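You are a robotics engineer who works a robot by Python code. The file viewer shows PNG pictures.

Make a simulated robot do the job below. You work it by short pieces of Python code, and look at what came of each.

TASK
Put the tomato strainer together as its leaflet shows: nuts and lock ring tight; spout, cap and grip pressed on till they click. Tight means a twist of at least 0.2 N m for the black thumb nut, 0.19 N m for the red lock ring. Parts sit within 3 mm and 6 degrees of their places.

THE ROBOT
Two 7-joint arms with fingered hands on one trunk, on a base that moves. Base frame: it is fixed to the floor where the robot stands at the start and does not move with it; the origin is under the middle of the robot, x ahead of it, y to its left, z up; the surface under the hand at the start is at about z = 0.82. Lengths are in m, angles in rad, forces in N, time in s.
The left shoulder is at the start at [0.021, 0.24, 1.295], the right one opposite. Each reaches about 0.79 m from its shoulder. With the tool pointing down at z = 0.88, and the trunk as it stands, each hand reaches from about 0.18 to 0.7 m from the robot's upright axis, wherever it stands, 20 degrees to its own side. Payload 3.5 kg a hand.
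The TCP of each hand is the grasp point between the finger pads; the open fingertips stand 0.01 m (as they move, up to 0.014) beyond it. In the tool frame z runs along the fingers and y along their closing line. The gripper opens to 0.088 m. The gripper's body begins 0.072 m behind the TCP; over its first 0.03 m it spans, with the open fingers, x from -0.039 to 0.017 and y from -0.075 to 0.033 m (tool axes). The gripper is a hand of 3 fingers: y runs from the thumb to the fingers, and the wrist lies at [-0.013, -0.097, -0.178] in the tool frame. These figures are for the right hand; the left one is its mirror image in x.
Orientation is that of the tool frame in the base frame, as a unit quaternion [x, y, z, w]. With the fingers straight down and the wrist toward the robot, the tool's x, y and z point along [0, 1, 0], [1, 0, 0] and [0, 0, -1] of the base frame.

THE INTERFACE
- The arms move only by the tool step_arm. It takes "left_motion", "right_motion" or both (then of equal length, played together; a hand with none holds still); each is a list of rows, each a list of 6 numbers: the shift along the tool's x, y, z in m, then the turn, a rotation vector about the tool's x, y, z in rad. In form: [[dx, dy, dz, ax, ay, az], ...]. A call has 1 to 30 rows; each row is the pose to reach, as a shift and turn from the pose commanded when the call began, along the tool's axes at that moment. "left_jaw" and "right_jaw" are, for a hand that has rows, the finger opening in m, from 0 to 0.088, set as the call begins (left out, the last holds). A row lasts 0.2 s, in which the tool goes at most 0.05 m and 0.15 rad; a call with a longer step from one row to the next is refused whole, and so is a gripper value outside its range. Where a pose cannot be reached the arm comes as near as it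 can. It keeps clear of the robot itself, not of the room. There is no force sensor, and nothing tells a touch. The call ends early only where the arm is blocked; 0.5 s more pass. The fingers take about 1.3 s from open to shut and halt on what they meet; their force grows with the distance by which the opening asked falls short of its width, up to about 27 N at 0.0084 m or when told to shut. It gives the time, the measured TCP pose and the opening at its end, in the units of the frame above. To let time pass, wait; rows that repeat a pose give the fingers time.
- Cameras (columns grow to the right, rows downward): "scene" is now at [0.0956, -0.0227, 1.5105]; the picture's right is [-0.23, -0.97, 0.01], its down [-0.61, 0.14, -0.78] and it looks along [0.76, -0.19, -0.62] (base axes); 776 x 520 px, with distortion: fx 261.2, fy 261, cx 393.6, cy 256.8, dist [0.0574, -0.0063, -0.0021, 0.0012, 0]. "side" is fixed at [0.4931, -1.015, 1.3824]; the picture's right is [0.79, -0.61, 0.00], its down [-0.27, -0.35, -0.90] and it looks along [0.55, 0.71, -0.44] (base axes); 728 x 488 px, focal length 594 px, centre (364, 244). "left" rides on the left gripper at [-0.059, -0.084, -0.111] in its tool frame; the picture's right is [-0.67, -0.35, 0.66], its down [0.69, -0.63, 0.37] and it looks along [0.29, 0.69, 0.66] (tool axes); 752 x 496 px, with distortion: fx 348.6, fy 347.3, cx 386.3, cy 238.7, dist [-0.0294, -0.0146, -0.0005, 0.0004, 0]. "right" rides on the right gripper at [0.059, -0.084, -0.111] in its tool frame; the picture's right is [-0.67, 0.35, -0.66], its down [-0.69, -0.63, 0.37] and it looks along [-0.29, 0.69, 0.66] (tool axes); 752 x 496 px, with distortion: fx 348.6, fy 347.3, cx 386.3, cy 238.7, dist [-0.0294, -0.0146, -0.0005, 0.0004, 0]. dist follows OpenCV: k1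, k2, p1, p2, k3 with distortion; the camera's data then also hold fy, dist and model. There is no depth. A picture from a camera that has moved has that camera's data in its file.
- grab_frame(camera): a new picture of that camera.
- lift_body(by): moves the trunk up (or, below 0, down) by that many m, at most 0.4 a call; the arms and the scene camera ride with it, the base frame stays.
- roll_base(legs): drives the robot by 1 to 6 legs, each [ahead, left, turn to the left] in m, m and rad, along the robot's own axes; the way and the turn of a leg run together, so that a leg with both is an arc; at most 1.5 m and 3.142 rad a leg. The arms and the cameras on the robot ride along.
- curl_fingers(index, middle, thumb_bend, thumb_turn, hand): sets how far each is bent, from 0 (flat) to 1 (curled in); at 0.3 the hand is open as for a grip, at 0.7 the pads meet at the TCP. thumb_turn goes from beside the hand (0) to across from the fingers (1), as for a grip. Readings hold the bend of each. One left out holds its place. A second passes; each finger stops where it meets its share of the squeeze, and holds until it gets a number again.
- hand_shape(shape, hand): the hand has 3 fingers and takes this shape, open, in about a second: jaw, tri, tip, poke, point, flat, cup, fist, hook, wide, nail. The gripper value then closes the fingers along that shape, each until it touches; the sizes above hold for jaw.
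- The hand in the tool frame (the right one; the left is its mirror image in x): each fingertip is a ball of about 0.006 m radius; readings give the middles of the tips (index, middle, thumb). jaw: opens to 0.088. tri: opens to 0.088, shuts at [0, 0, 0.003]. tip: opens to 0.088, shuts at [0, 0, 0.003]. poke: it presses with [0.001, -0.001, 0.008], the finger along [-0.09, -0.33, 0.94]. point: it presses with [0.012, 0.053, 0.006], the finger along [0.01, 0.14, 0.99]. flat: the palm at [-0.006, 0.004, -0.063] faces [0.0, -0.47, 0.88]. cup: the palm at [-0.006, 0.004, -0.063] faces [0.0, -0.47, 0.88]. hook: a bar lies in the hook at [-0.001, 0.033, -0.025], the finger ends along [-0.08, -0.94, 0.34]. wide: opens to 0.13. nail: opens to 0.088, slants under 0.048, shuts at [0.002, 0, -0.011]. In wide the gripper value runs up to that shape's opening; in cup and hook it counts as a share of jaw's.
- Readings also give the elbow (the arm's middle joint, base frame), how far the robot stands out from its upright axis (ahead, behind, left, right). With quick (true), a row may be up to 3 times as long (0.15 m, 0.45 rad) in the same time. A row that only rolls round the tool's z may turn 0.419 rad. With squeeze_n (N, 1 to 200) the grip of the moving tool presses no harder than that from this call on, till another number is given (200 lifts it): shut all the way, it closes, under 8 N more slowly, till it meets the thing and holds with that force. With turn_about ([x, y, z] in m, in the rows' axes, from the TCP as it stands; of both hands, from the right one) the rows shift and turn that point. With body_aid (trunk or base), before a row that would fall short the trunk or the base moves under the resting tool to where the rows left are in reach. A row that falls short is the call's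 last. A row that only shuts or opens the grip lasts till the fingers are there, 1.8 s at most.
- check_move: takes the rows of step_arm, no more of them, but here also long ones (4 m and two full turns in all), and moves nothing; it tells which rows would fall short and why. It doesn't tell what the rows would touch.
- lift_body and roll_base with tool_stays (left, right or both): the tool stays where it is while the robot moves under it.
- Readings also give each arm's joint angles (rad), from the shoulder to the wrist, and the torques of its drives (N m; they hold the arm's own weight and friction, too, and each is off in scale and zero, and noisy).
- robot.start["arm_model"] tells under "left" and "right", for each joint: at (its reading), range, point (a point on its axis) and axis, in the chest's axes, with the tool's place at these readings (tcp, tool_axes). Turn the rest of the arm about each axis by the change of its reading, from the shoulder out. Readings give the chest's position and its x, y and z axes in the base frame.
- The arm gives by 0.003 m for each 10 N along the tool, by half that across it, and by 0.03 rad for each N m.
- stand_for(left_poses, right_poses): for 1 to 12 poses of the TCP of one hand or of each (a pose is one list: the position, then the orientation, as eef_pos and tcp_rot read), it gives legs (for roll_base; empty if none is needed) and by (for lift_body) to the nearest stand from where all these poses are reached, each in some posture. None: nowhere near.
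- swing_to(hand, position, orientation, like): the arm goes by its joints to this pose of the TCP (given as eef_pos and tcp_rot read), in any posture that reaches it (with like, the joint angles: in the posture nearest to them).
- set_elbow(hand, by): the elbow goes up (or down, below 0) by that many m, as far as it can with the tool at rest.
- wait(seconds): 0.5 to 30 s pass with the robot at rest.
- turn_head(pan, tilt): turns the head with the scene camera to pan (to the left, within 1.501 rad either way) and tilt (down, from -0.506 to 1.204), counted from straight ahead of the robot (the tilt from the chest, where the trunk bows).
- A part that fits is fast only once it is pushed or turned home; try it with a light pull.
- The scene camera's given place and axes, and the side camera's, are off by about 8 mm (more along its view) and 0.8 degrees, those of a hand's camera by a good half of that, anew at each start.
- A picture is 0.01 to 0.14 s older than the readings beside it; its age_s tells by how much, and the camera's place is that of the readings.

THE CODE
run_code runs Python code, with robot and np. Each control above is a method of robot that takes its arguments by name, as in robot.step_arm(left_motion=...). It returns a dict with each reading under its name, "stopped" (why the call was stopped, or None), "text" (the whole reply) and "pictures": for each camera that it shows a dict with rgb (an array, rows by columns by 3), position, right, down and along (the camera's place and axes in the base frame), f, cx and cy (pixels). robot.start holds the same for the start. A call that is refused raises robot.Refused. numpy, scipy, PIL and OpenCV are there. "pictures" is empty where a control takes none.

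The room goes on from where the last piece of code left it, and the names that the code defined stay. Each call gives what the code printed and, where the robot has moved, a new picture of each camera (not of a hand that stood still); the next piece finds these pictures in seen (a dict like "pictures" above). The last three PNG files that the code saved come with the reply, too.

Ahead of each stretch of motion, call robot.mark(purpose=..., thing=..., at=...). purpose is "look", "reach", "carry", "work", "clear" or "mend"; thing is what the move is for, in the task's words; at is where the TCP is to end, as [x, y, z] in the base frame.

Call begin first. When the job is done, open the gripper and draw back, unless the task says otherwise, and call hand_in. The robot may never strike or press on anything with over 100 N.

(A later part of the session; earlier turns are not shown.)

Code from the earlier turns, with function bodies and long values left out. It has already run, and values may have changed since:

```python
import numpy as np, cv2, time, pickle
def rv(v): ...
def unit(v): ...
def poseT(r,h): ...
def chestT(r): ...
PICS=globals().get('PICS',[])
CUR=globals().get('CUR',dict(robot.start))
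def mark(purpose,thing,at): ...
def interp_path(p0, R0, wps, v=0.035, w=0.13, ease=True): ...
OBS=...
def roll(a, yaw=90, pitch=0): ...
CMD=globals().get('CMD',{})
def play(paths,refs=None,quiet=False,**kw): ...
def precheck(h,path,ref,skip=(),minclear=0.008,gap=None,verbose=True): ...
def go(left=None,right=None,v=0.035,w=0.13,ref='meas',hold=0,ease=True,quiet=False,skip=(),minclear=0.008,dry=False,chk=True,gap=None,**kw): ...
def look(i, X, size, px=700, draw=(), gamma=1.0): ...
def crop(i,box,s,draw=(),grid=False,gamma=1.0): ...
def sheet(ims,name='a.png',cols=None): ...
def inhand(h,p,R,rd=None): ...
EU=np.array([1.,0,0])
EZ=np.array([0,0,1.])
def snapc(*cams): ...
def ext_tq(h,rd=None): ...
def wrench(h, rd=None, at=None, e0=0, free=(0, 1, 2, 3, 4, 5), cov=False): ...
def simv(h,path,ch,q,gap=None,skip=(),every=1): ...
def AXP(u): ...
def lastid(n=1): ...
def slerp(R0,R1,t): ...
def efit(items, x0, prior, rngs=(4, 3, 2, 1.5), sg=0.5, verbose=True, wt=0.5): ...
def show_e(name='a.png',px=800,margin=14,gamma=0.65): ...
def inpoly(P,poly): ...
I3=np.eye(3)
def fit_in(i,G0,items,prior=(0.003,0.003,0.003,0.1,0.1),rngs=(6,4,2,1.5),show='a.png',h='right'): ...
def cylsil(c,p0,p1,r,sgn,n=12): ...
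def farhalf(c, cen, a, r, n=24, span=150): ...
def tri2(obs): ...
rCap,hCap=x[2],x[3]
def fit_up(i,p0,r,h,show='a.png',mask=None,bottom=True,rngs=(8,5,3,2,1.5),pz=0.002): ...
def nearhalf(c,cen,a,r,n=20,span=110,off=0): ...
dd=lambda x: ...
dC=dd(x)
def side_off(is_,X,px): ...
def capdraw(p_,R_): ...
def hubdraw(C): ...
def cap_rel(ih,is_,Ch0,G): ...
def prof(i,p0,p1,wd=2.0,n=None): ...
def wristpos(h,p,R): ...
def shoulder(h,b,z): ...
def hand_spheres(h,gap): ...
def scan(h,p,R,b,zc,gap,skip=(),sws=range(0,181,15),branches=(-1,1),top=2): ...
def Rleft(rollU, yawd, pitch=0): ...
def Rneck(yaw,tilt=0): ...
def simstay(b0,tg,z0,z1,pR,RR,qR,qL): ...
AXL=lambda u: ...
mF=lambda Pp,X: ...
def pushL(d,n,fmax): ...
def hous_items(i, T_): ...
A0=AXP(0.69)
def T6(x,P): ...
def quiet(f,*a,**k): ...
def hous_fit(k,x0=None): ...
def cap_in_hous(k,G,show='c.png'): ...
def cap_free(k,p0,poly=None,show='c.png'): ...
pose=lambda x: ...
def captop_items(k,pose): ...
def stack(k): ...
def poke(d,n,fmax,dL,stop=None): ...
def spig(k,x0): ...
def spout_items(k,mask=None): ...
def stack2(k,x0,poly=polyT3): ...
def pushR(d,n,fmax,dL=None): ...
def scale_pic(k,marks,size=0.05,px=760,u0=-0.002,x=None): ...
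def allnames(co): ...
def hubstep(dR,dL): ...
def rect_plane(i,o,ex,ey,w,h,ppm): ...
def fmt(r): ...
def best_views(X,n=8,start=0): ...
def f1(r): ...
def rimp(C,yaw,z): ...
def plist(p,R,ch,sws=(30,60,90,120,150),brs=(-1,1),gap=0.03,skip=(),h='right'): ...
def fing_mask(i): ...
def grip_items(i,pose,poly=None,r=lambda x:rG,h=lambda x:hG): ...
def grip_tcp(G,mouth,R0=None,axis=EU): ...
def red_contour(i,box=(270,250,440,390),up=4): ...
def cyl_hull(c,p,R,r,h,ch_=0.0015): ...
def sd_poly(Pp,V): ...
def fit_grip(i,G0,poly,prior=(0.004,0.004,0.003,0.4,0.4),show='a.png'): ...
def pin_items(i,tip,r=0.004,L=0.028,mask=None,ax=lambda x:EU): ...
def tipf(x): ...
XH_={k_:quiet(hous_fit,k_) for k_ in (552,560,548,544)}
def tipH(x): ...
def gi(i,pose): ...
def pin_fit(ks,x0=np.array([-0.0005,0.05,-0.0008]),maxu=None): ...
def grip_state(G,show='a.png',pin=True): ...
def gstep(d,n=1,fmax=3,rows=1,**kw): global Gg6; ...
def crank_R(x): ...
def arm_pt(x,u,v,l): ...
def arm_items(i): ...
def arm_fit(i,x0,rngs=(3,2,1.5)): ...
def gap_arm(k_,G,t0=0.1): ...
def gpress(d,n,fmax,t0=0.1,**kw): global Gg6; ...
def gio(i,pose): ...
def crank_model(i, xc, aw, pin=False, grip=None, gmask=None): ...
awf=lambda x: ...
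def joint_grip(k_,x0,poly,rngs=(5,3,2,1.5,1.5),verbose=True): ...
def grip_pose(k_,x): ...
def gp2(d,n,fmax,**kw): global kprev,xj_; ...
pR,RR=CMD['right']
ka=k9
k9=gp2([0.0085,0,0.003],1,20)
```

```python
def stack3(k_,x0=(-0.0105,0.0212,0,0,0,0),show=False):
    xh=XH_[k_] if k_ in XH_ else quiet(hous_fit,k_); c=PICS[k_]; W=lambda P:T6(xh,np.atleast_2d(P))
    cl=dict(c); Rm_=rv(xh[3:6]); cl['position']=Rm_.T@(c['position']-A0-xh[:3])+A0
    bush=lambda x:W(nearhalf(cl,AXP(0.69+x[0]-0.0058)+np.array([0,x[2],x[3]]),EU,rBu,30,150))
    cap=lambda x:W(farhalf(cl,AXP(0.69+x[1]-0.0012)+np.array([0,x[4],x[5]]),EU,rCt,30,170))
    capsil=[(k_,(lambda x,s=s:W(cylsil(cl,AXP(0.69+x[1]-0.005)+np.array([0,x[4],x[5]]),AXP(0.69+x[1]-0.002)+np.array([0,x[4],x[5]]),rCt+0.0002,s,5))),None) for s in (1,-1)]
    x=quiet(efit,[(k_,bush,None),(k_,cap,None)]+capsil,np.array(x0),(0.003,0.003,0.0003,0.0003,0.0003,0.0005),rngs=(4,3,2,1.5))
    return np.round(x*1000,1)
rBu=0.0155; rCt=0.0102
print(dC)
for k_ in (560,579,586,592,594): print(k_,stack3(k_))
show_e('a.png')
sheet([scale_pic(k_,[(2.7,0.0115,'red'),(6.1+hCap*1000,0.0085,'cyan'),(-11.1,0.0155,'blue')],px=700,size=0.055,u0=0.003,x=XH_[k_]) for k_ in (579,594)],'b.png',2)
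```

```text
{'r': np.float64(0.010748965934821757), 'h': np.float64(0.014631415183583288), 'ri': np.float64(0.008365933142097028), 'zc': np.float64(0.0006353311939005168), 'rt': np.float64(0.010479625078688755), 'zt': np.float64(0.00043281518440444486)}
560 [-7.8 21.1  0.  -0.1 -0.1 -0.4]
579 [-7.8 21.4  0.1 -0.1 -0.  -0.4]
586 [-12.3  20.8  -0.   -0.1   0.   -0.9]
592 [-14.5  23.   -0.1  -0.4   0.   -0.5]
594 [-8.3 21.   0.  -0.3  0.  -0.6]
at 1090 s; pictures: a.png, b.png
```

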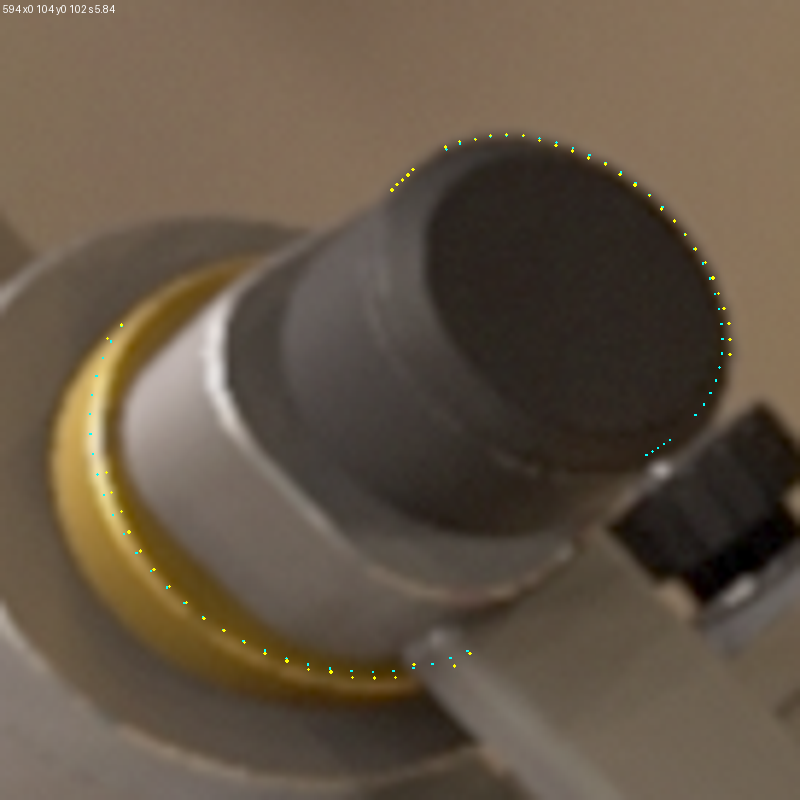

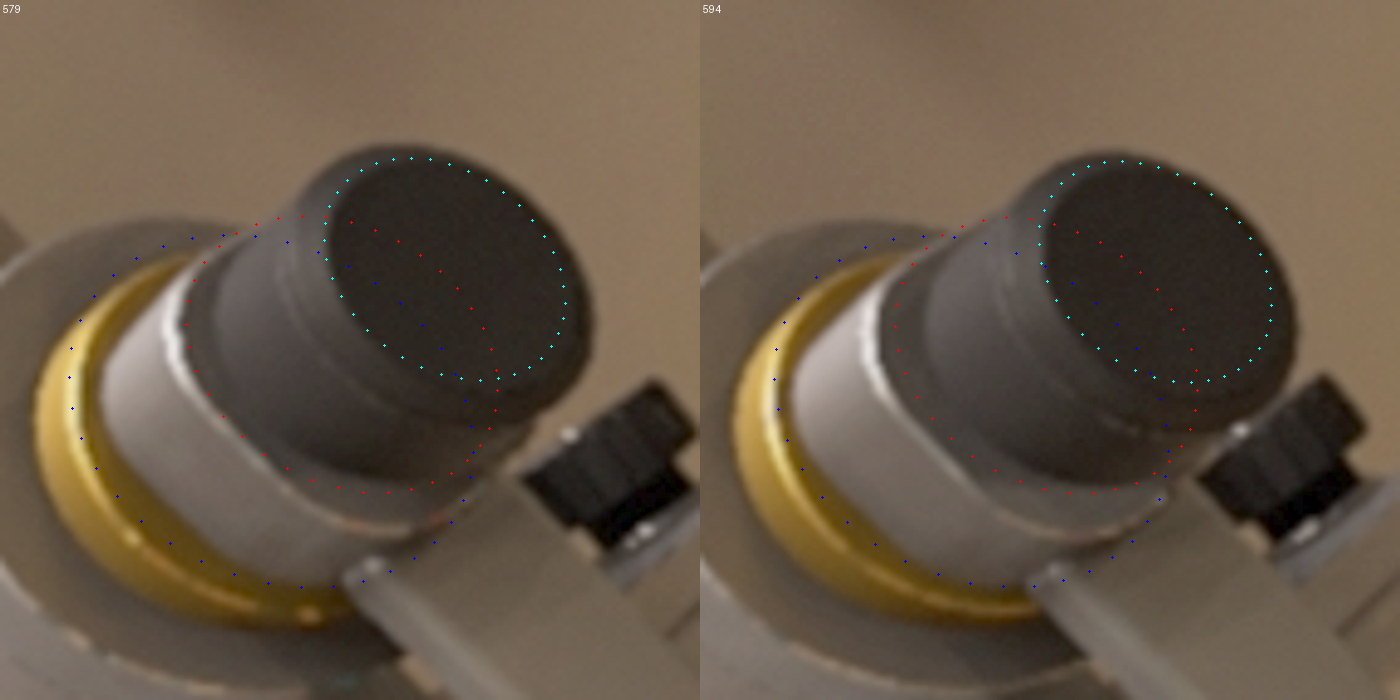

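```python
def hop_items(i,pose,d,mask=None,parts=('far','band','inner','cone')):
    c=PICS[i]; it=[]
    P=lambda x:pose(x)[0]; A=lambda x:pose(x)[1][:,2]
    if 'far' in parts: it.append((i,lambda x:farhalf(c,P(x)-A(x)*0.0004,A(x),d(x)['R']-0.0003,40,160),mask))
    if 'band' in parts: it.append((i,lambda x:nearhalf(c,P(x)-A(x)*d(x)['hb'],A(x),d(x)['R'],40,150),mask))
    if 'inner' in parts: it.append((i,lambda x:nearhalf(c,P(x)-A(x)*0.0003,A(x),d(x)['Ri'],30,130),mask))
    if 'kink' in parts: it.append((i,lambda x:farhalf(c,P(x)-A(x)*d(x)['hk'],A(x),d(x)['Ri'],30,120),mask))
    return it
hd=lambda x:{'R':0.066+x[3],'hb':0.016+x[4],'Ri':0.0632+x[5],'hk':0.016+x[6]}
hp=lambda x:(np.array([1.306,0.545,0.929])+x[:3],I3)
it=hop_items(374,hp,hd,parts=('far','band','inner','kink'))+hop_items(405,hp,hd,parts=('far','band','inner','kink'))+hop_items(549,hp,hd,parts=('far','band','inner','kink'))+hop_items(266,hp,hd,parts=('far','band','inner','kink'),mask=lambda uv,X:uv[:,1]>5)
xh_=efit(it,np.zeros(7),(0.003,0.003,0.003,0.002,0.003,0.002,0.003),rngs=(4,3,2,1.5)); show_e('a.png',px=400)
print(hp(xh_)[0],hd(xh_))
look(549,np.array([1.306,0.545,0.86]),0.11,px=800,gamma=0.7).save('b.png')
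```

```text
efit [ 0.0006  0.0046 -0.0023  0.0021  0.0003  0.0007 -0.    ] sd [0.14 0.27 0.15 0.2  0.24 0.28 0.24] n 509 med 0.36
[1.3066 0.5496 0.9267] {'R': np.float64(0.06809400023466684), 'hb': np.float64(0.016259437140181906), 'Ri': np.float64(0.06390388409605087), 'hk': np.float64(0.01598029051629137)}
at 1090 s; pictures: a.png, b.png
```

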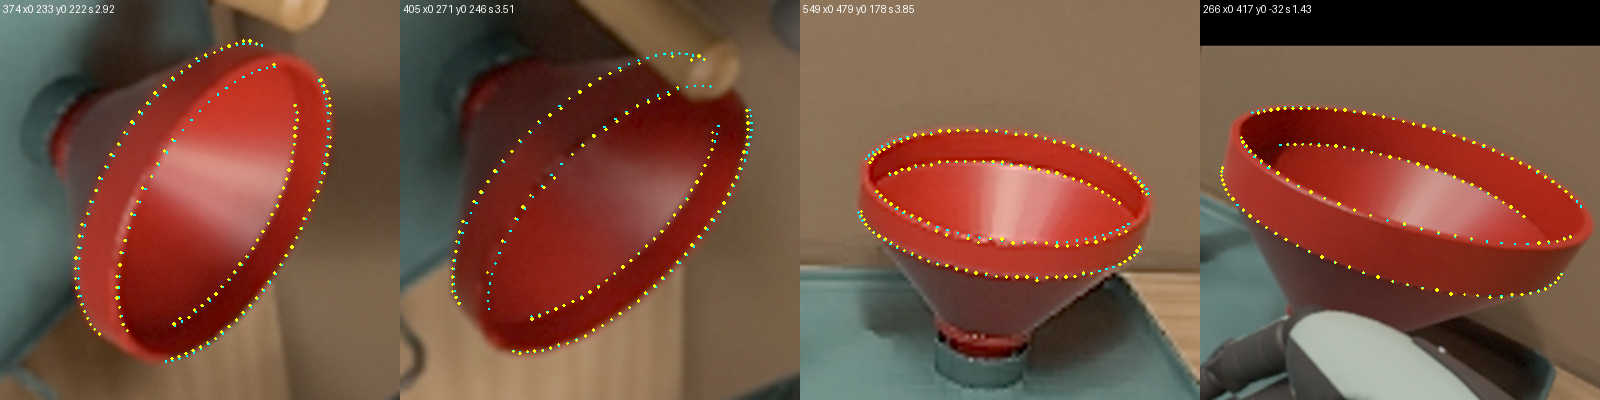

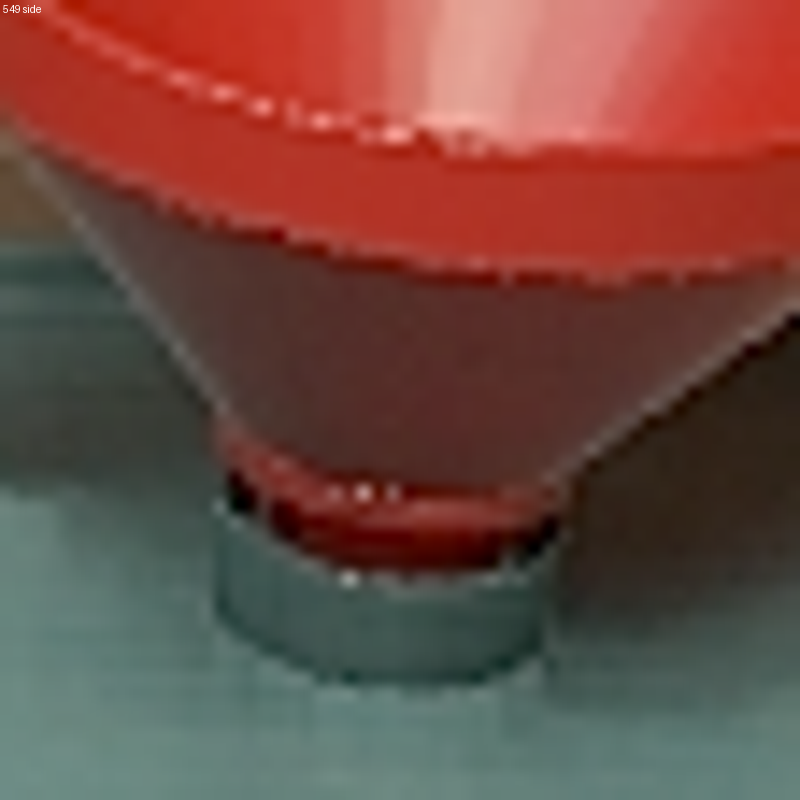

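```python
HC=np.array([1.3066,0.5496,0.9275]); HD=hd(xh_)
OBS['grip']=('c',np.array([0.685,0.449,0.895]),np.array([0.745,0.449,0.895]),0.0115)
OBS['hopperA']=('c',[1.3066,0.5496,0.911],[1.3066,0.5496,0.928],0.069)
def hop_tcp(C,yaw,pitch=20,depth=0.008):
    return C-0.066*np.array([np.cos(np.radians(yaw)),np.sin(np.radians(yaw)),0])-EZ*depth, roll(0,yaw,pitch)
ch=chestT(CUR); qR=np.array(CUR['right_joint angles']); pR,RR=CMD['right']
yawH=75; pH,RH=hop_tcp(HC,yawH); print(np.round(pH,4),np.round(RH,2))
wps=[(pR+np.array([0.028,0,0.008]),RR),(np.array([0.83,0.44,0.96]),slerp(RR,RH,0.08)),(np.array([1.12,0.42,1.0]),slerp(RR,RH,0.75)),(pH+np.array([-0.01,-0.015,0.06]),RH)]
pa=interp_path(pR,RR,wps,0.04,0.13); print(len(pa)); simv('right',pa,ch,qR,0.04,(),1)
print('place'); 
for yw in (110,125,140):
    p_,R_=hop_tcp(np.array([0.617,0.445,1.127+0.035]),yw); print(yw); plist(p_,R_,ch,sws=(15,45),brs=(-1,),gap=0.004)
```

```text
[1.2895 0.4858 0.9195] [[-0.97  0.24  0.09]
 [ 0.26  0.91  0.33]
 [ 0.    0.34 -0.94]]
16
0 [0.746 0.449 0.903] e 0.000 [ 0.5   0.14  0.29  0.88  1.79 -0.63 -0.1 ] m j2 0.55 sw 0 grip/thumb 8 handleL/finger 18
1 [0.779 0.446 0.923] e 0.000 [ 0.39  0.24  0.17  1.11  1.64 -0.58  0.18] m j2 0.64 sw 12 grip/finger 32 handleL/finger 34
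2 [0.811 0.442 0.946] e 0.000 [ 0.29  0.34  0.1   1.31  1.46 -0.57  0.48] m j2 0.74 sw 21 handleL/finger 56 grip/finger 69
3 [0.845 0.439 0.962] e 0.000 [ 0.22  0.43  0.09  1.46  1.28 -0.61  0.74] m j2 0.83 sw 27 handleL/finger 82 holder/finger 100
4 [0.883 0.436 0.967] e 0.000 [ 0.15  0.48  0.12  1.59  1.11 -0.7   0.93] m j2 0.89 sw 30 holder/finger 106 handleL/thumb 110
5 [0.921 0.434 0.973] e 0.000 [ 0.1   0.53  0.17  1.69  1.01 -0.82  1.05] m j4 0.83 sw 33 holder/finger 116 tray/finger 132
6 [0.959 0.431 0.978] e 0.000 [ 0.05  0.57  0.21  1.77  0.95 -0.92  1.13] m j4 0.74 sw 36 holder/finger 136 tray/finger 138
7 [0.997 0.428 0.983] e 0.000 [-0.    0.62  0.25  1.83  0.9  -1.02  1.18] m j4 0.68 sw 39 tray/finger 144 table/upper 149
8 [1.035 0.426 0.988] e 0.000 [-0.05  0.67  0.29  1.88  0.87 -1.1   1.21] m j4 0.63 sw 42 pusher/finger 129 tray/thumb 149
9 [1.073 0.423 0.994] e 0.000 [-0.1   0.72  0.33  1.92  0.84 -1.17  1.22] m j4 0.59 sw 45 pusher/finger 116 tray/thumb 153
10 [1.111 0.421 0.999] e 0.000 [-0.15  0.76  0.37  1.95  0.81 -1.23  1.22] m j4 0.57 sw 48 pusher/finger 105 hopperA/finger 151
11 [1.149 0.429 0.996] e 0.000 [-0.18  0.79  0.39  1.9   0.78 -1.21  1.17] m j4 0.62 sw 51 pusher/finger 85 hopperA/finger 119
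12 [1.186 0.441 0.991] e 0.000 [-0.19  0.83  0.41  1.82  0.75 -1.16  1.11] m j4 0.69 sw 51 pusher/finger 69 hopperA/finger 87
13 [1.224 0.453 0.987] e 0.000 [-0.19  0.86  0.42  1.73  0.7  -1.1   1.05] m j4 0.78 sw 54 hopperA/finger 64 pusher/finger 68
14 [1.261 0.465 0.982] e 0.000 [-0.19  0.89  0.42  1.63  0.65 -1.03  0.99] m j4 0.88 sw 57 hopperA/finger 53 hopperM/finger 69
15 [1.28  0.471 0.98 ] e 0.000 [-0.18  0.91  0.42  1.58  0.62 -1.    0.96] m j4 0.94 sw 57 hopperA/thumb 49 hopperM/thumb 64
place
110
  br -1 sw 15 [ 0.97  0.03 -0.14  1.5   0.29 -1.83  1.1 ] m 0.43 hNeck/finger 107 leaflet/thumb 124 hTube/finger 142
  br -1 sw 45 [ 1.07  0.35 -0.52  1.51  0.68 -1.89  1.48] m 0.75 hNeck/finger 107 leaflet/thumb 124 hTube/finger 142
125
  br -1 sw 15 [ 0.91  0.12 -0.09  1.58  0.55 -1.72  0.81] m 0.53 hNeck/finger 107 leaflet/cam 130 hTube/finger 140
  br -1 sw 45 [ 1.    0.47 -0.46  1.59  0.8  -1.64  1.15] m 0.87 hNeck/finger 107 leaflet/cam 130 hTube/finger 140
140
  br -1 sw 15 [ 0.9   0.22 -0.01  1.55  0.84 -1.64  0.51] m 0.62 hNeck/finger 107 hTube/thumb 136 leaflet/cam 141
  br -1 sw 45 [ 0.97  0.56 -0.4   1.56  1.01 -1.42  0.77] m 0.96 hNeck/finger 107 hTube/thumb 136 leaflet/cam 141
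at 1090 s; pictures: none, as the robot has not moved
```

```python
pR,RR=CMD['right']; p1=pR-EZ*0.0004
mark('clear','red grip',wps[1][0])
pa=[(p1,RR)]*3+interp_path(p1,RR,[(pR+np.array([0.028,0,0.008]),RR),(pR+np.array([0.05,-0.002,0.025]),RR)],0.016,0.1)
precheck('right',pa,CMD['right'],('grip','pin','karm'),0.006,0.04)
play({'right':pa},right_jaw=0.04)
quiet(snapc,'right'); k10=lastid(1); XH_[k10]=quiet(hous_fit,k10)
polyO3=[(400,330),(412,305),(428,280),(460,250),(460,420),(318,420),(318,352),(335,343),(388,336)]
xj_=joint_grip(k10,[0,0.025,-0.0005,0.01,-0.01],polyO3); show_e('a.png',px=700); print(stack3(k10))
```

```text
right n 8 err 0.0000 margin j2 0.52 | q [ 0.41  0.21  0.23  1.06  1.72 -0.63  0.1 ] elb [1.051 0.087 1.007] | handleL/finger 13 tray/wrist 47 holder/finger 53 table/wrist 54
right t 1093.0 [0.7761 0.4463 0.9252] dp [-1.1 -1.1  2.8] dr [-3. -0.  0.] gap 0.0385 elb [1.058 0.086 1.003] q [ 0.4   0.21  0.21  1.09  1.69 -0.62  0.14] chz 1.269
595 tilt 1.8 swing 1.7 gap -0.4 rel 0.047 -0.005
[-6.7 21.2  0.  -0.4 -0.1 -0.5]
at 1093 s; pictures: scene, right, side, a.png
```

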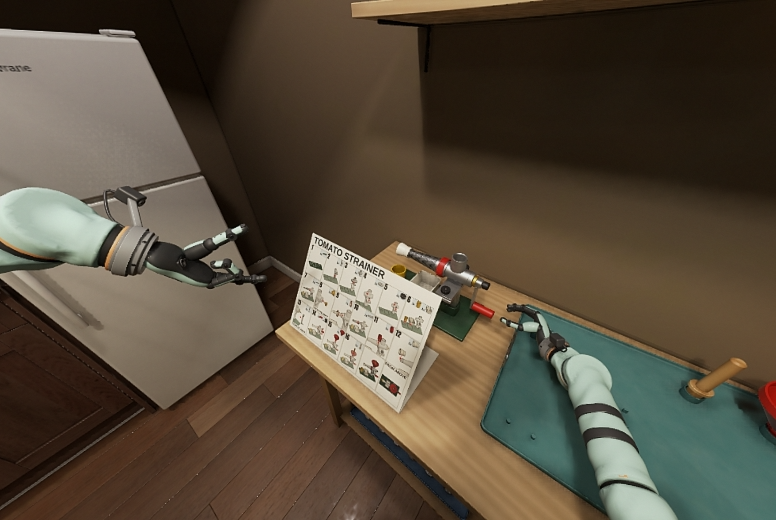

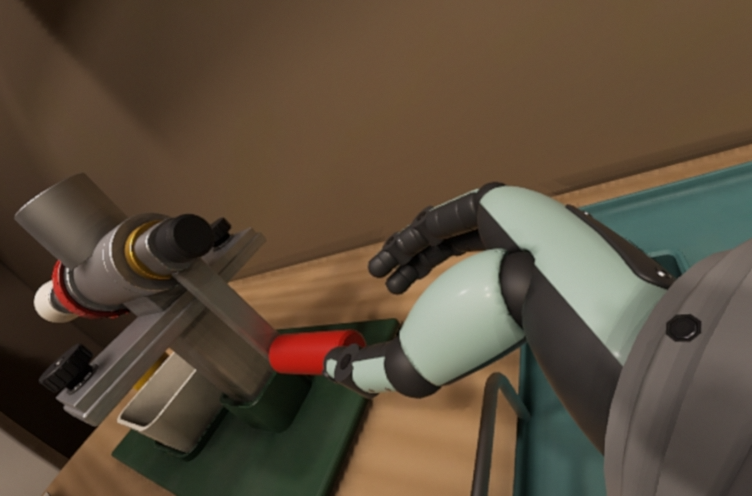

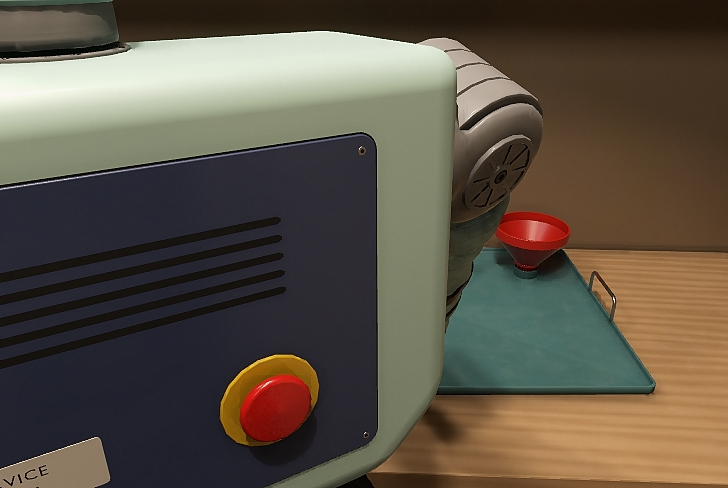

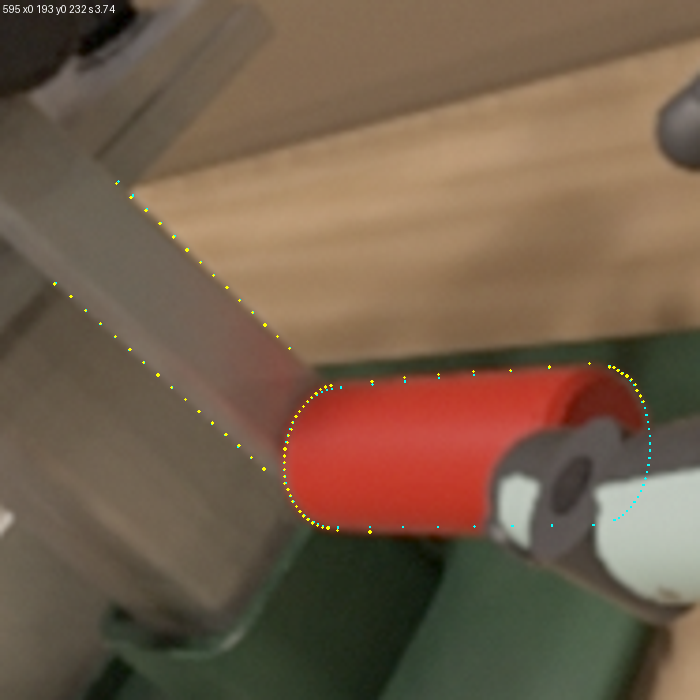

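```python
pR,RR=CMD['right']
mark('reach','red hopper',pH)
go(right=[(np.array([0.84,0.44,0.965]),slerp(RR,RH,0.08)),(np.array([1.12,0.42,1.0]),slerp(RR,RH,0.75)),(pH+np.array([-0.005,-0.01,0.055]),RH)],v=0.04,w=0.13,ref='cmd',gap=0.036,right_jaw=0.034)
quiet(snapc,'right'); k11=lastid(1)
crop(k11,(60,0,560,400),2.2,gamma=0.7).save('a.png')
```

```text
right n 15 err 0.0000 margin j4 0.56 | q [-0.17  0.91  0.41  1.53  0.62 -0.97  0.93] elb [1.298 0.042 1.093] | hopperA/thumb 40 handleL/finger 43 grip/finger 47 hopperM/thumb 56
right t 1097.1 [1.283  0.4761 0.9787] dp [-1.5  0.2  4.2] dr [-2.  5.  3.] gap 0.0338 elb [1.298 0.039 1.088] q [-0.16  0.88  0.44  1.56  0.63 -1.    0.9 ] chz 1.268
at 1097 s; pictures: scene, right, side, a.png
```

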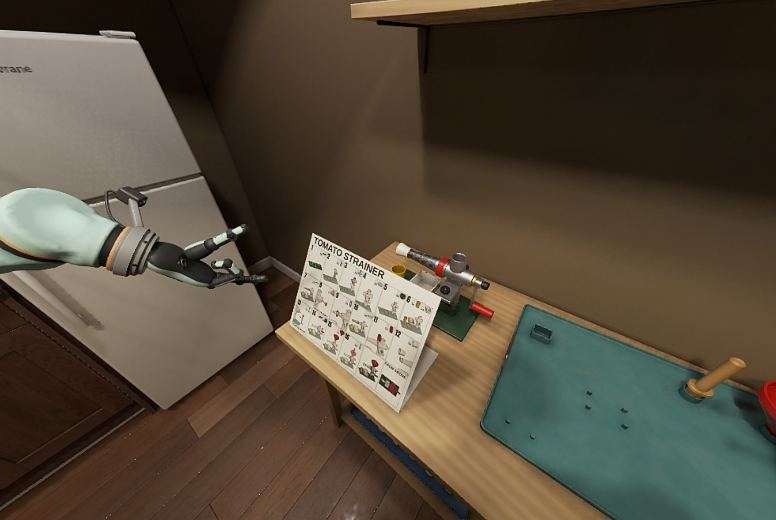

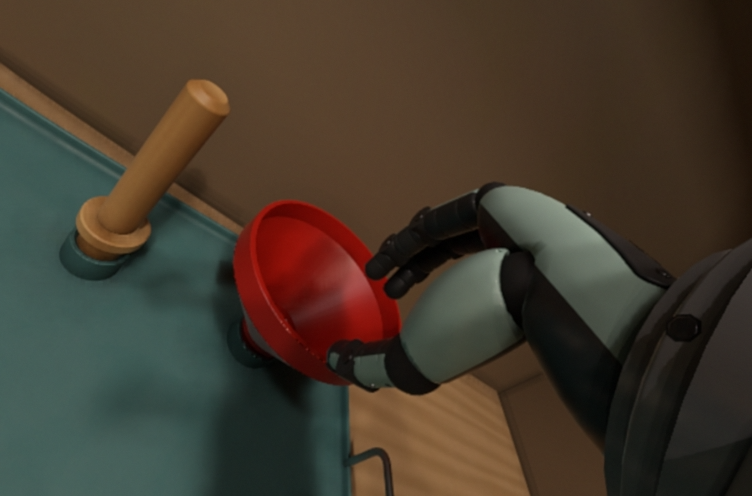

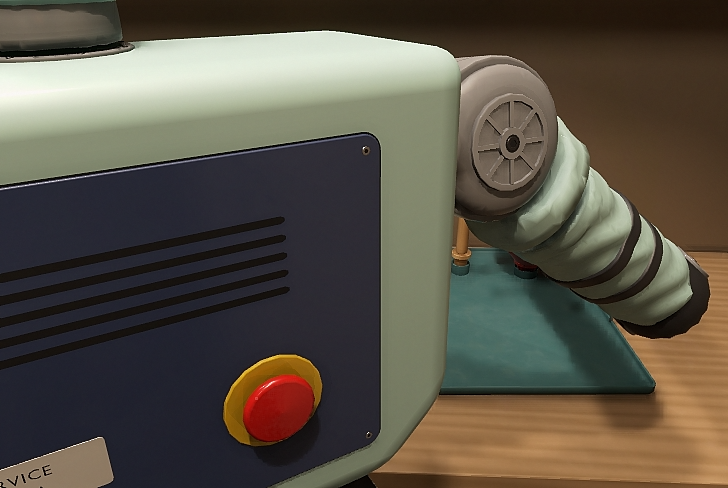

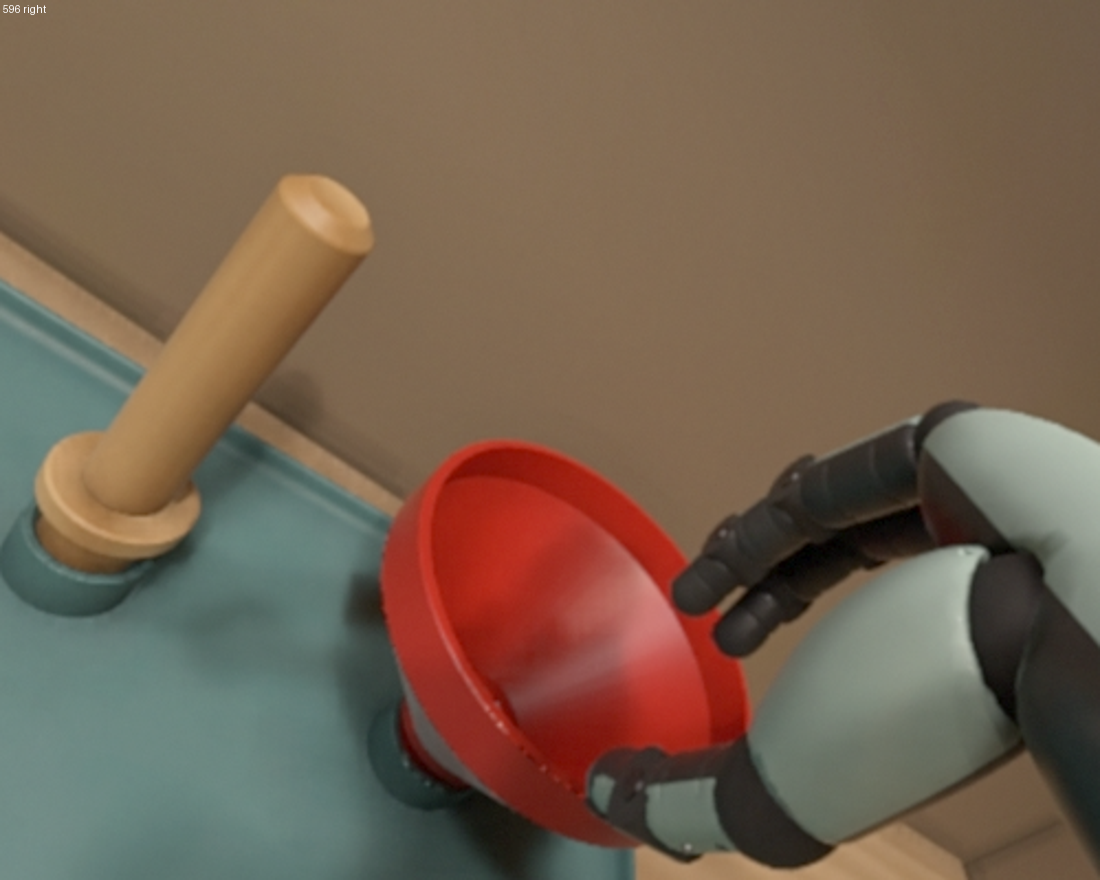

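```python
polyHh=[(362,262),(410,210),(480,175),(620,200),(620,420),(345,420),(345,380),(324,365),(326,342),(338,336),(396,334),(404,318),(398,302),(380,296),(364,280)]
mH=lambda uv,X:~inpoly(uv,polyHh)
hp=lambda x:(HC+x[:3],I3)
hd2=lambda x:{'R':HD['R']+x[3],'hb':HD['hb']+x[4],'Ri':HD['Ri']+x[5],'hk':HD['hk']+x[6]}
x_=efit(hop_items(k11,hp,hd2,mask=mH,parts=('far','band','inner','kink')),np.zeros(7),(0.004,0.004,0.002,0.0004,0.001,0.0006,0.001),rngs=(5,3,2,1.5)); show_e('a.png')
HC1=HC+x_[:3]; print(HC1,hd2(x_))
pP=fit_up(k11,np.array([1.182,0.552,0.976]),0.0115,0.1,show='b.png',bottom=False); print(pP)
```

```text
efit [ 0.0002 -0.0009 -0.0007 -0.0001  0.0002  0.0001 -0.0001] sd [0.58 0.91 0.72 0.34 0.53 0.38 0.4 ] n 103 med 0.21
[1.3068 0.5487 0.9268] {'R': np.float64(0.06800265015400143), 'hb': np.float64(0.016487535020565863), 'Ri': np.float64(0.06402281221789194), 'hk': np.float64(0.015859535404085984)}
efit [ 0.0001 -0.0012 -0.0008] sd [0.42 2.92 1.34] n 20 med 0.31
[1.1821 0.5508 0.9752]
at 1097 s; pictures: a.png, b.png
```

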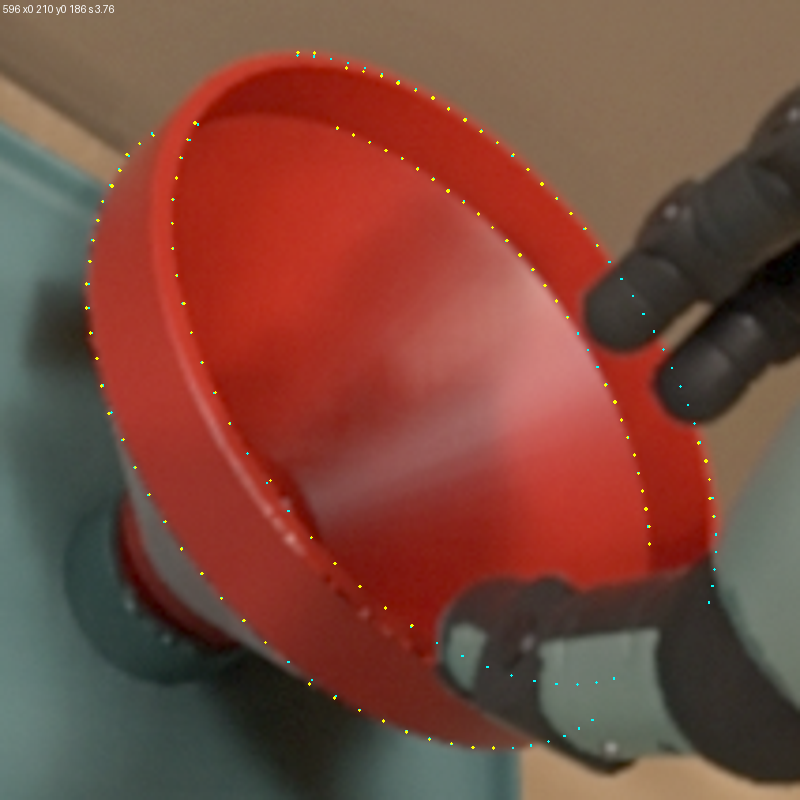

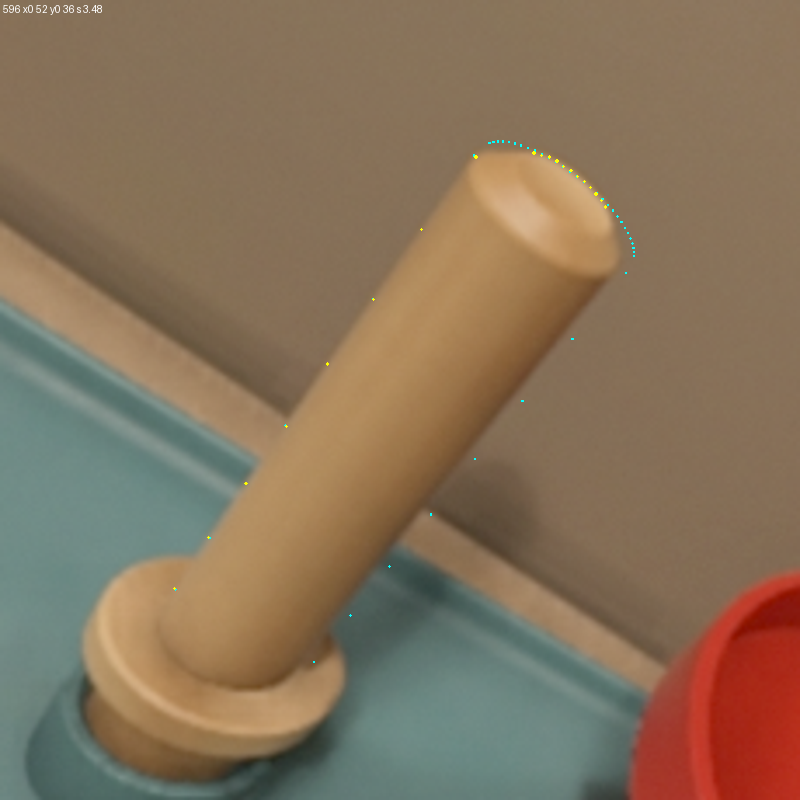

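```python
HD=hd2(x_); HC=HC1
pH,RH=hop_tcp(HC,yawH,20,0.0085); pH=pH+RH[:,0]*0.001
pm,Rm=poseT(PICS[k11]['rd'],'right'); pR,RR=CMD['right']
pc=pR+(pH-pm); Rc=RH@Rm.T@RR
mark('reach','red hopper',pH)
pa=interp_path(pR,RR,[(pc+EZ*0.025,Rc),(pc,Rc)],0.016,0.1)
precheck('right',pa,CMD['right'],('hopper',),0.01,0.034)
play({'right':pa})
w0=wrench('right',free=(0,1,2)); e0H=ext_tq('right',CUR)
quiet(snapc,'right'); k12=lastid(1)
hp=lambda x:(HC+x[:3],I3)
x_=efit(hop_items(k12,hp,lambda x:HD,mask=mH,parts=('far','band','inner','kink')),np.zeros(3),(0.004,0.004,0.003),rngs=(5,3,2,1.5)); show_e('a.png')
pm,Rm=poseT(PICS[k12]['rd'],'right'); Cw=HC+x_
print('tcp r,depth',np.linalg.norm((pm-Cw)[:2]),Cw[2]-pm[2],'centre in tool',np.round(Rm.T@(Cw-pm),4))
```

```text
right n 5 err 0.0000 margin j4 1.00 | q [-0.09  0.82  0.37  1.35  0.48 -0.79  0.84] elb [1.275 0.048 1.068] | tray/thumb 71 table/thumb 78 pusher/finger 91 pusherB/finger 105
right t 1098.5 [1.2888 0.484  0.9158] dp [-1.2 -1.1  0.5] dr [-3. -0.  6.] gap 0.0338 elb [1.277 0.047 1.066] q [-0.1   0.82  0.37  1.37  0.49 -0.79  0.84] chz 1.268
efit [0.002  0.0012 0.0006] sd [0.23 0.7  0.36] n 68 med 0.27
tcp r,depth 0.067408361659575 0.011113925450620399 centre in tool [-0.001   0.0671  0.0128]
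at 1099 s; pictures: scene, right, side, a.png
```

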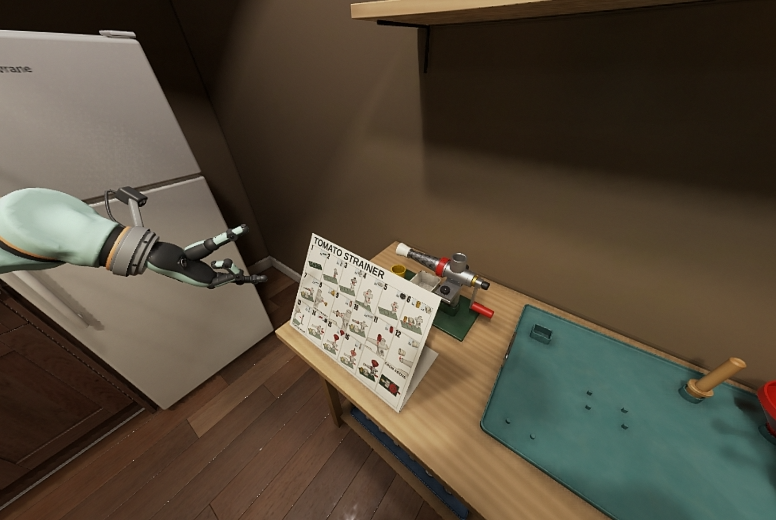

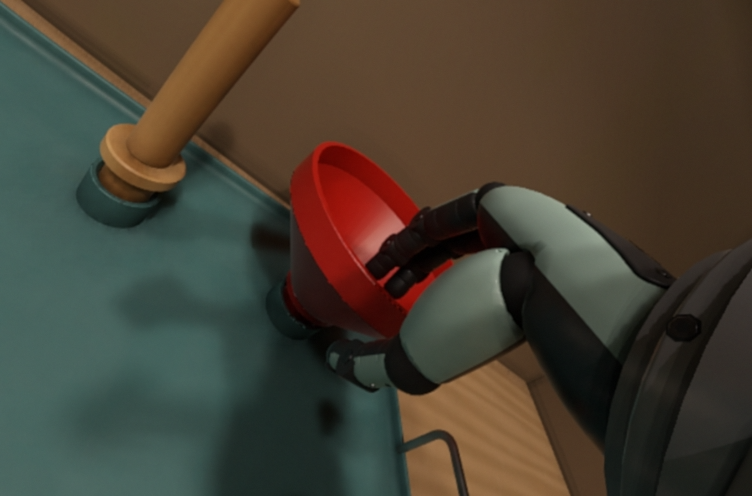

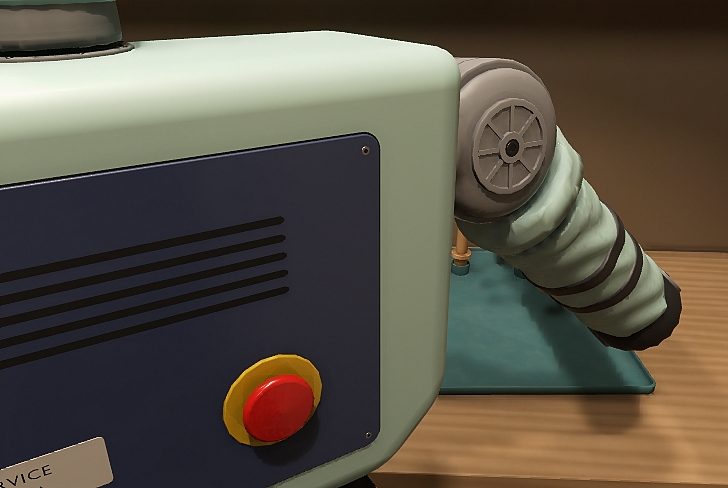

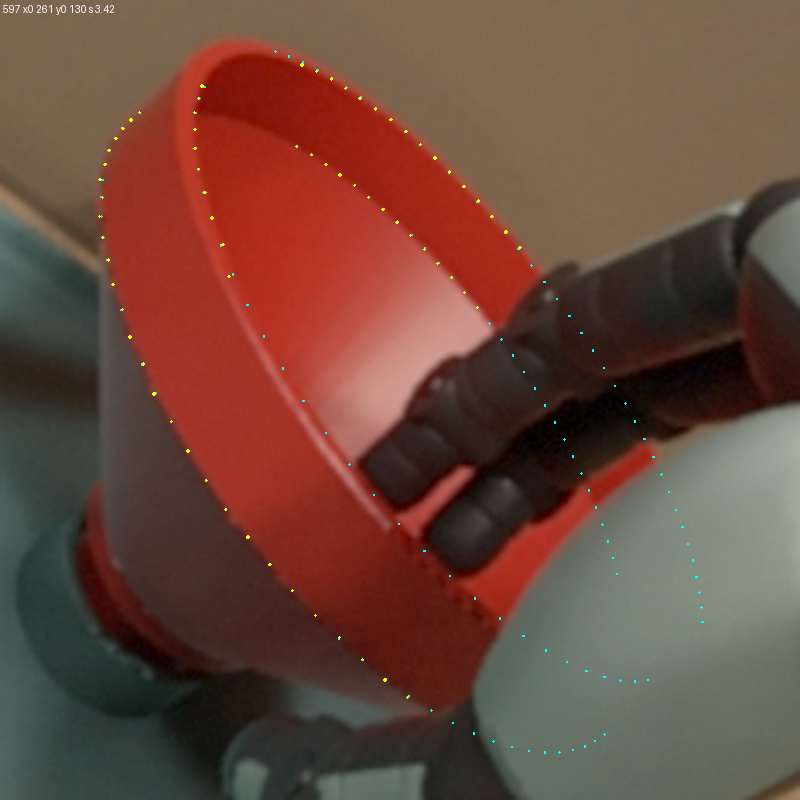

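```python
pR,RR=CMD['right']; yh=unit(np.r_[RR[:2,1],0]); p1=pR+yh*0.0012+EZ*0.002
quiet(play,{'right':[(p1,RR)]*6},right_jaw=0.0,squeeze_n=22)
print('gap',CUR['right_finger_gap'],'F',np.round(wrench('right',free=(0,1,2))[:3]-w0[:3],1))
quiet(snapc,'right'); k13=lastid(1)
mark('carry','red hopper',hop_tcp(np.array([0.617,0.445,1.127]),125)[0])
play({'right':[(p1+EZ*z_,RR) for z_ in (0.003,0.007,0.011)]})
print('F',np.round(wrench('right',free=(0,1,2))[:3]-w0[:3],1))
quiet(snapc,'right'); k14=lastid(1)
polyHc=[(352,285),(372,258),(410,210),(480,175),(620,200),(620,420),(345,420),(345,352),(338,335),(342,312),(356,305)]
mHc=lambda uv,X:~inpoly(uv,polyHc)
def hitems(i,pose): return hop_items(i,pose,lambda x:HD,mask=mHc,parts=('far','band','inner','kink'))
Gh0=inhand('right',Cw,I3,PICS[k12]['rd'])
Gh1=fit_in(k13,Gh0,hitems,prior=(0.003,0.003,0.004,0.06,0.06),rngs=(8,5,3,2,1.5),show='b.png')
Gh2=fit_in(k14,Gh1,hitems,prior=(0.003,0.003,0.004,0.06,0.06),rngs=(8,5,3,2,1.5))
```

```text
gap 0.0 F [-0.1  3.3 -1.1]
right t 1101.1 [1.2896 0.4862 0.9289] dp [-0.7 -0.1  0.6] dr [-3. -0.  6.] gap 0.0 elb [1.279 0.05  1.074] q [-0.1   0.83  0.38  1.4   0.52 -0.83  0.84] chz 1.268
F [-0.3  0.9  0.5]
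efit [ 0.0008 -0.0033  0.0011  0.0004 -0.0129] sd [0.19 1.18 1.29 4.92 5.7 ] n 64 med 0.19
in hand [-0.0003  0.0638  0.0139] [ 0.011  0.341 -0.94 ] world [1.308  0.5487 0.9285] axis [-0.014  0.     1.   ]
efit [ 0.0038  0.0006 -0.0002 -0.0427 -0.0249] sd [0.2  1.12 1.21 4.23 5.17] n 69 med 0.23
in hand [0.0035 0.0644 0.0137] [ 0.046  0.374 -0.926] world [1.3027 0.551  0.9374] axis [-0.039  0.044  0.998]
at 1101 s; pictures: scene, right, side, b.png, a.png
```

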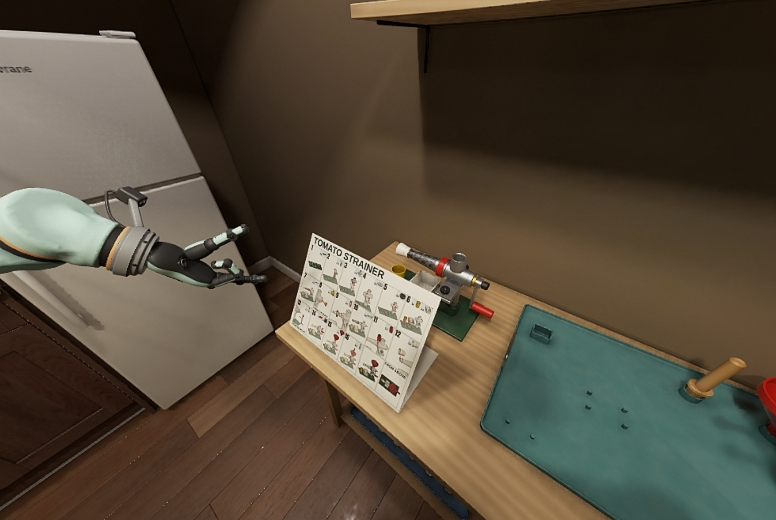

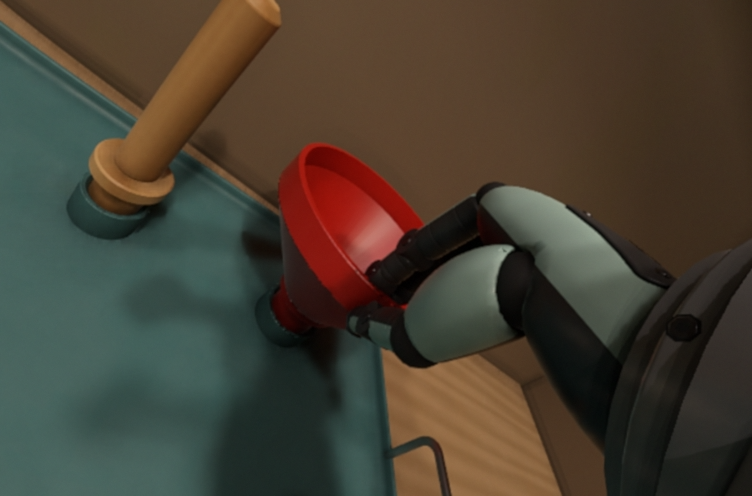

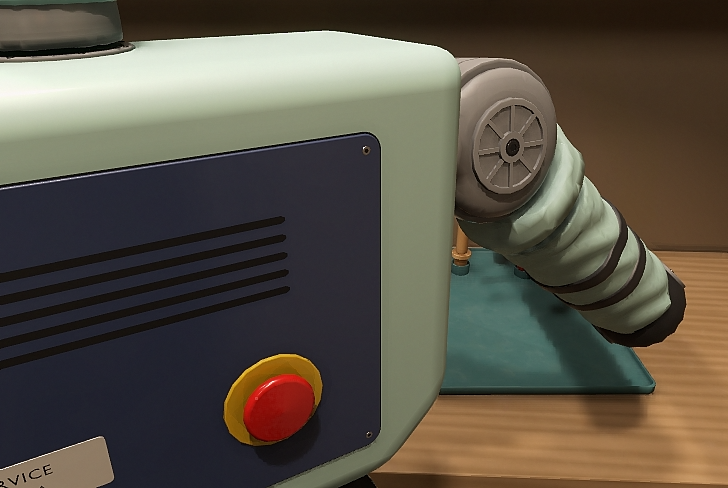

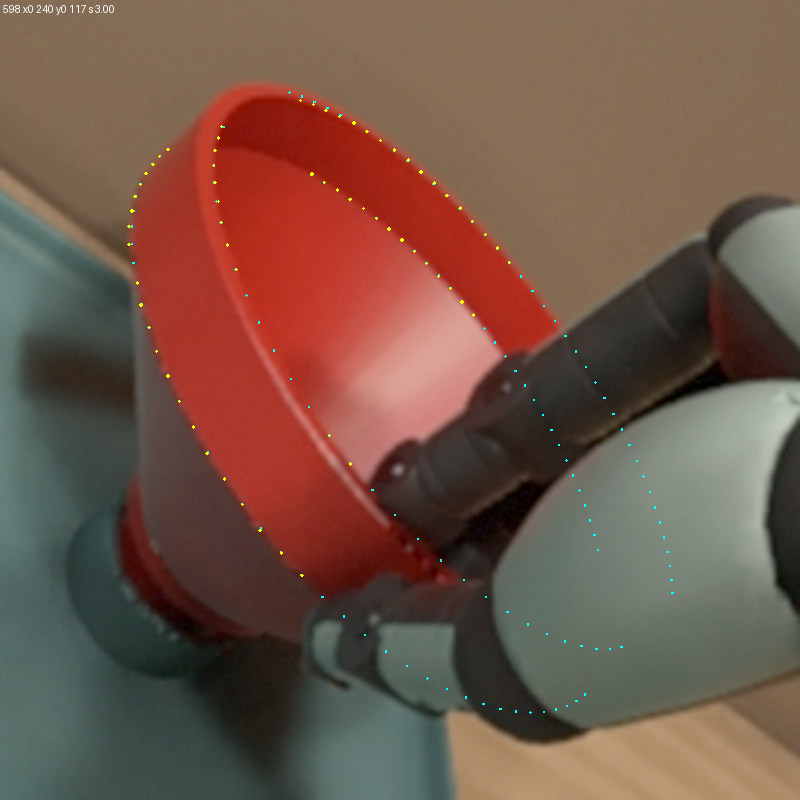

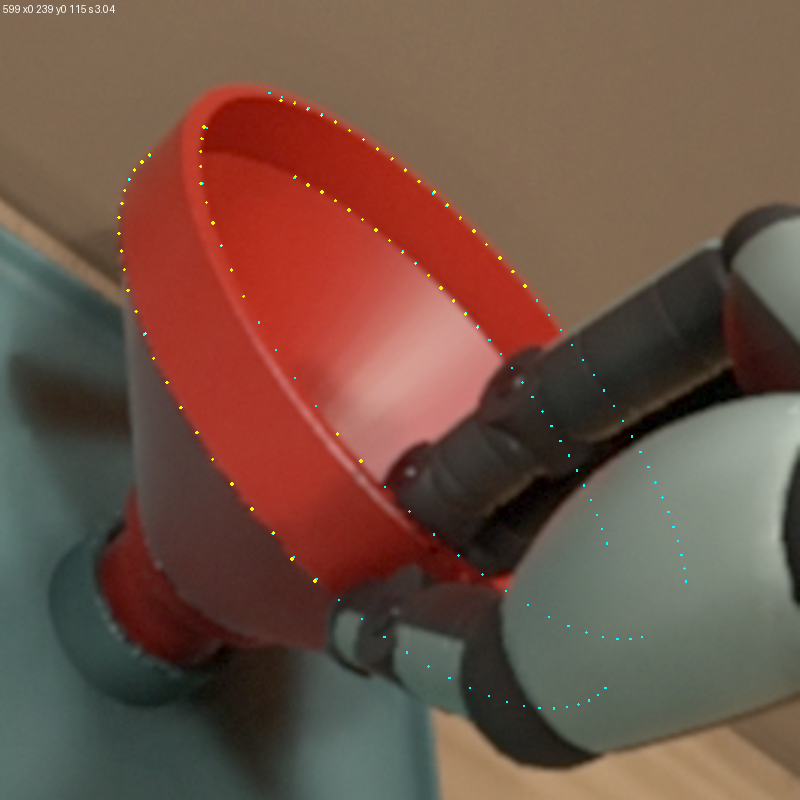

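```python
pR,RR=CMD['right']
play({'right':[(pR+EZ*z_,RR) for z_ in (0.005,0.012,0.02,0.027)]})
print('F',np.round(wrench('right',free=(0,1,2))[:3]-w0[:3],1),CUR['right_bend'])
quiet(snapc,'right'); k15=lastid(1)
Gh3=fit_in(k15,Gh2,hitems,prior=(0.003,0.003,0.004,0.06,0.06),rngs=(10,6,3,2,1.5))
crop(k15,(240,260,360,380),7,gamma=0.6).save('b.png')
```

```text
right t 1102.4 [1.2885 0.486  0.9555] dp [-1.8 -0.3  0.2] dr [-3. -0.  6.] gap 0.0 elb [1.288 0.048 1.08 ] q [-0.12  0.86  0.41  1.46  0.58 -0.92  0.86] chz 1.268
F [-0.2  1.8  0.2] [0.71, 0.7, 0.69, 1.0]
efit [-0.0007 -0.0006  0.0014 -0.008   0.0375] sd [0.21 1.16 1.27 4.35 5.39] n 67 med 0.23
in hand [0.0029 0.0637 0.0151] [ 0.012  0.39  -0.921] world [1.302  0.5488 0.9632] axis [-0.     0.052  0.999]
at 1102 s; pictures: scene, right, side, a.png, b.png
```

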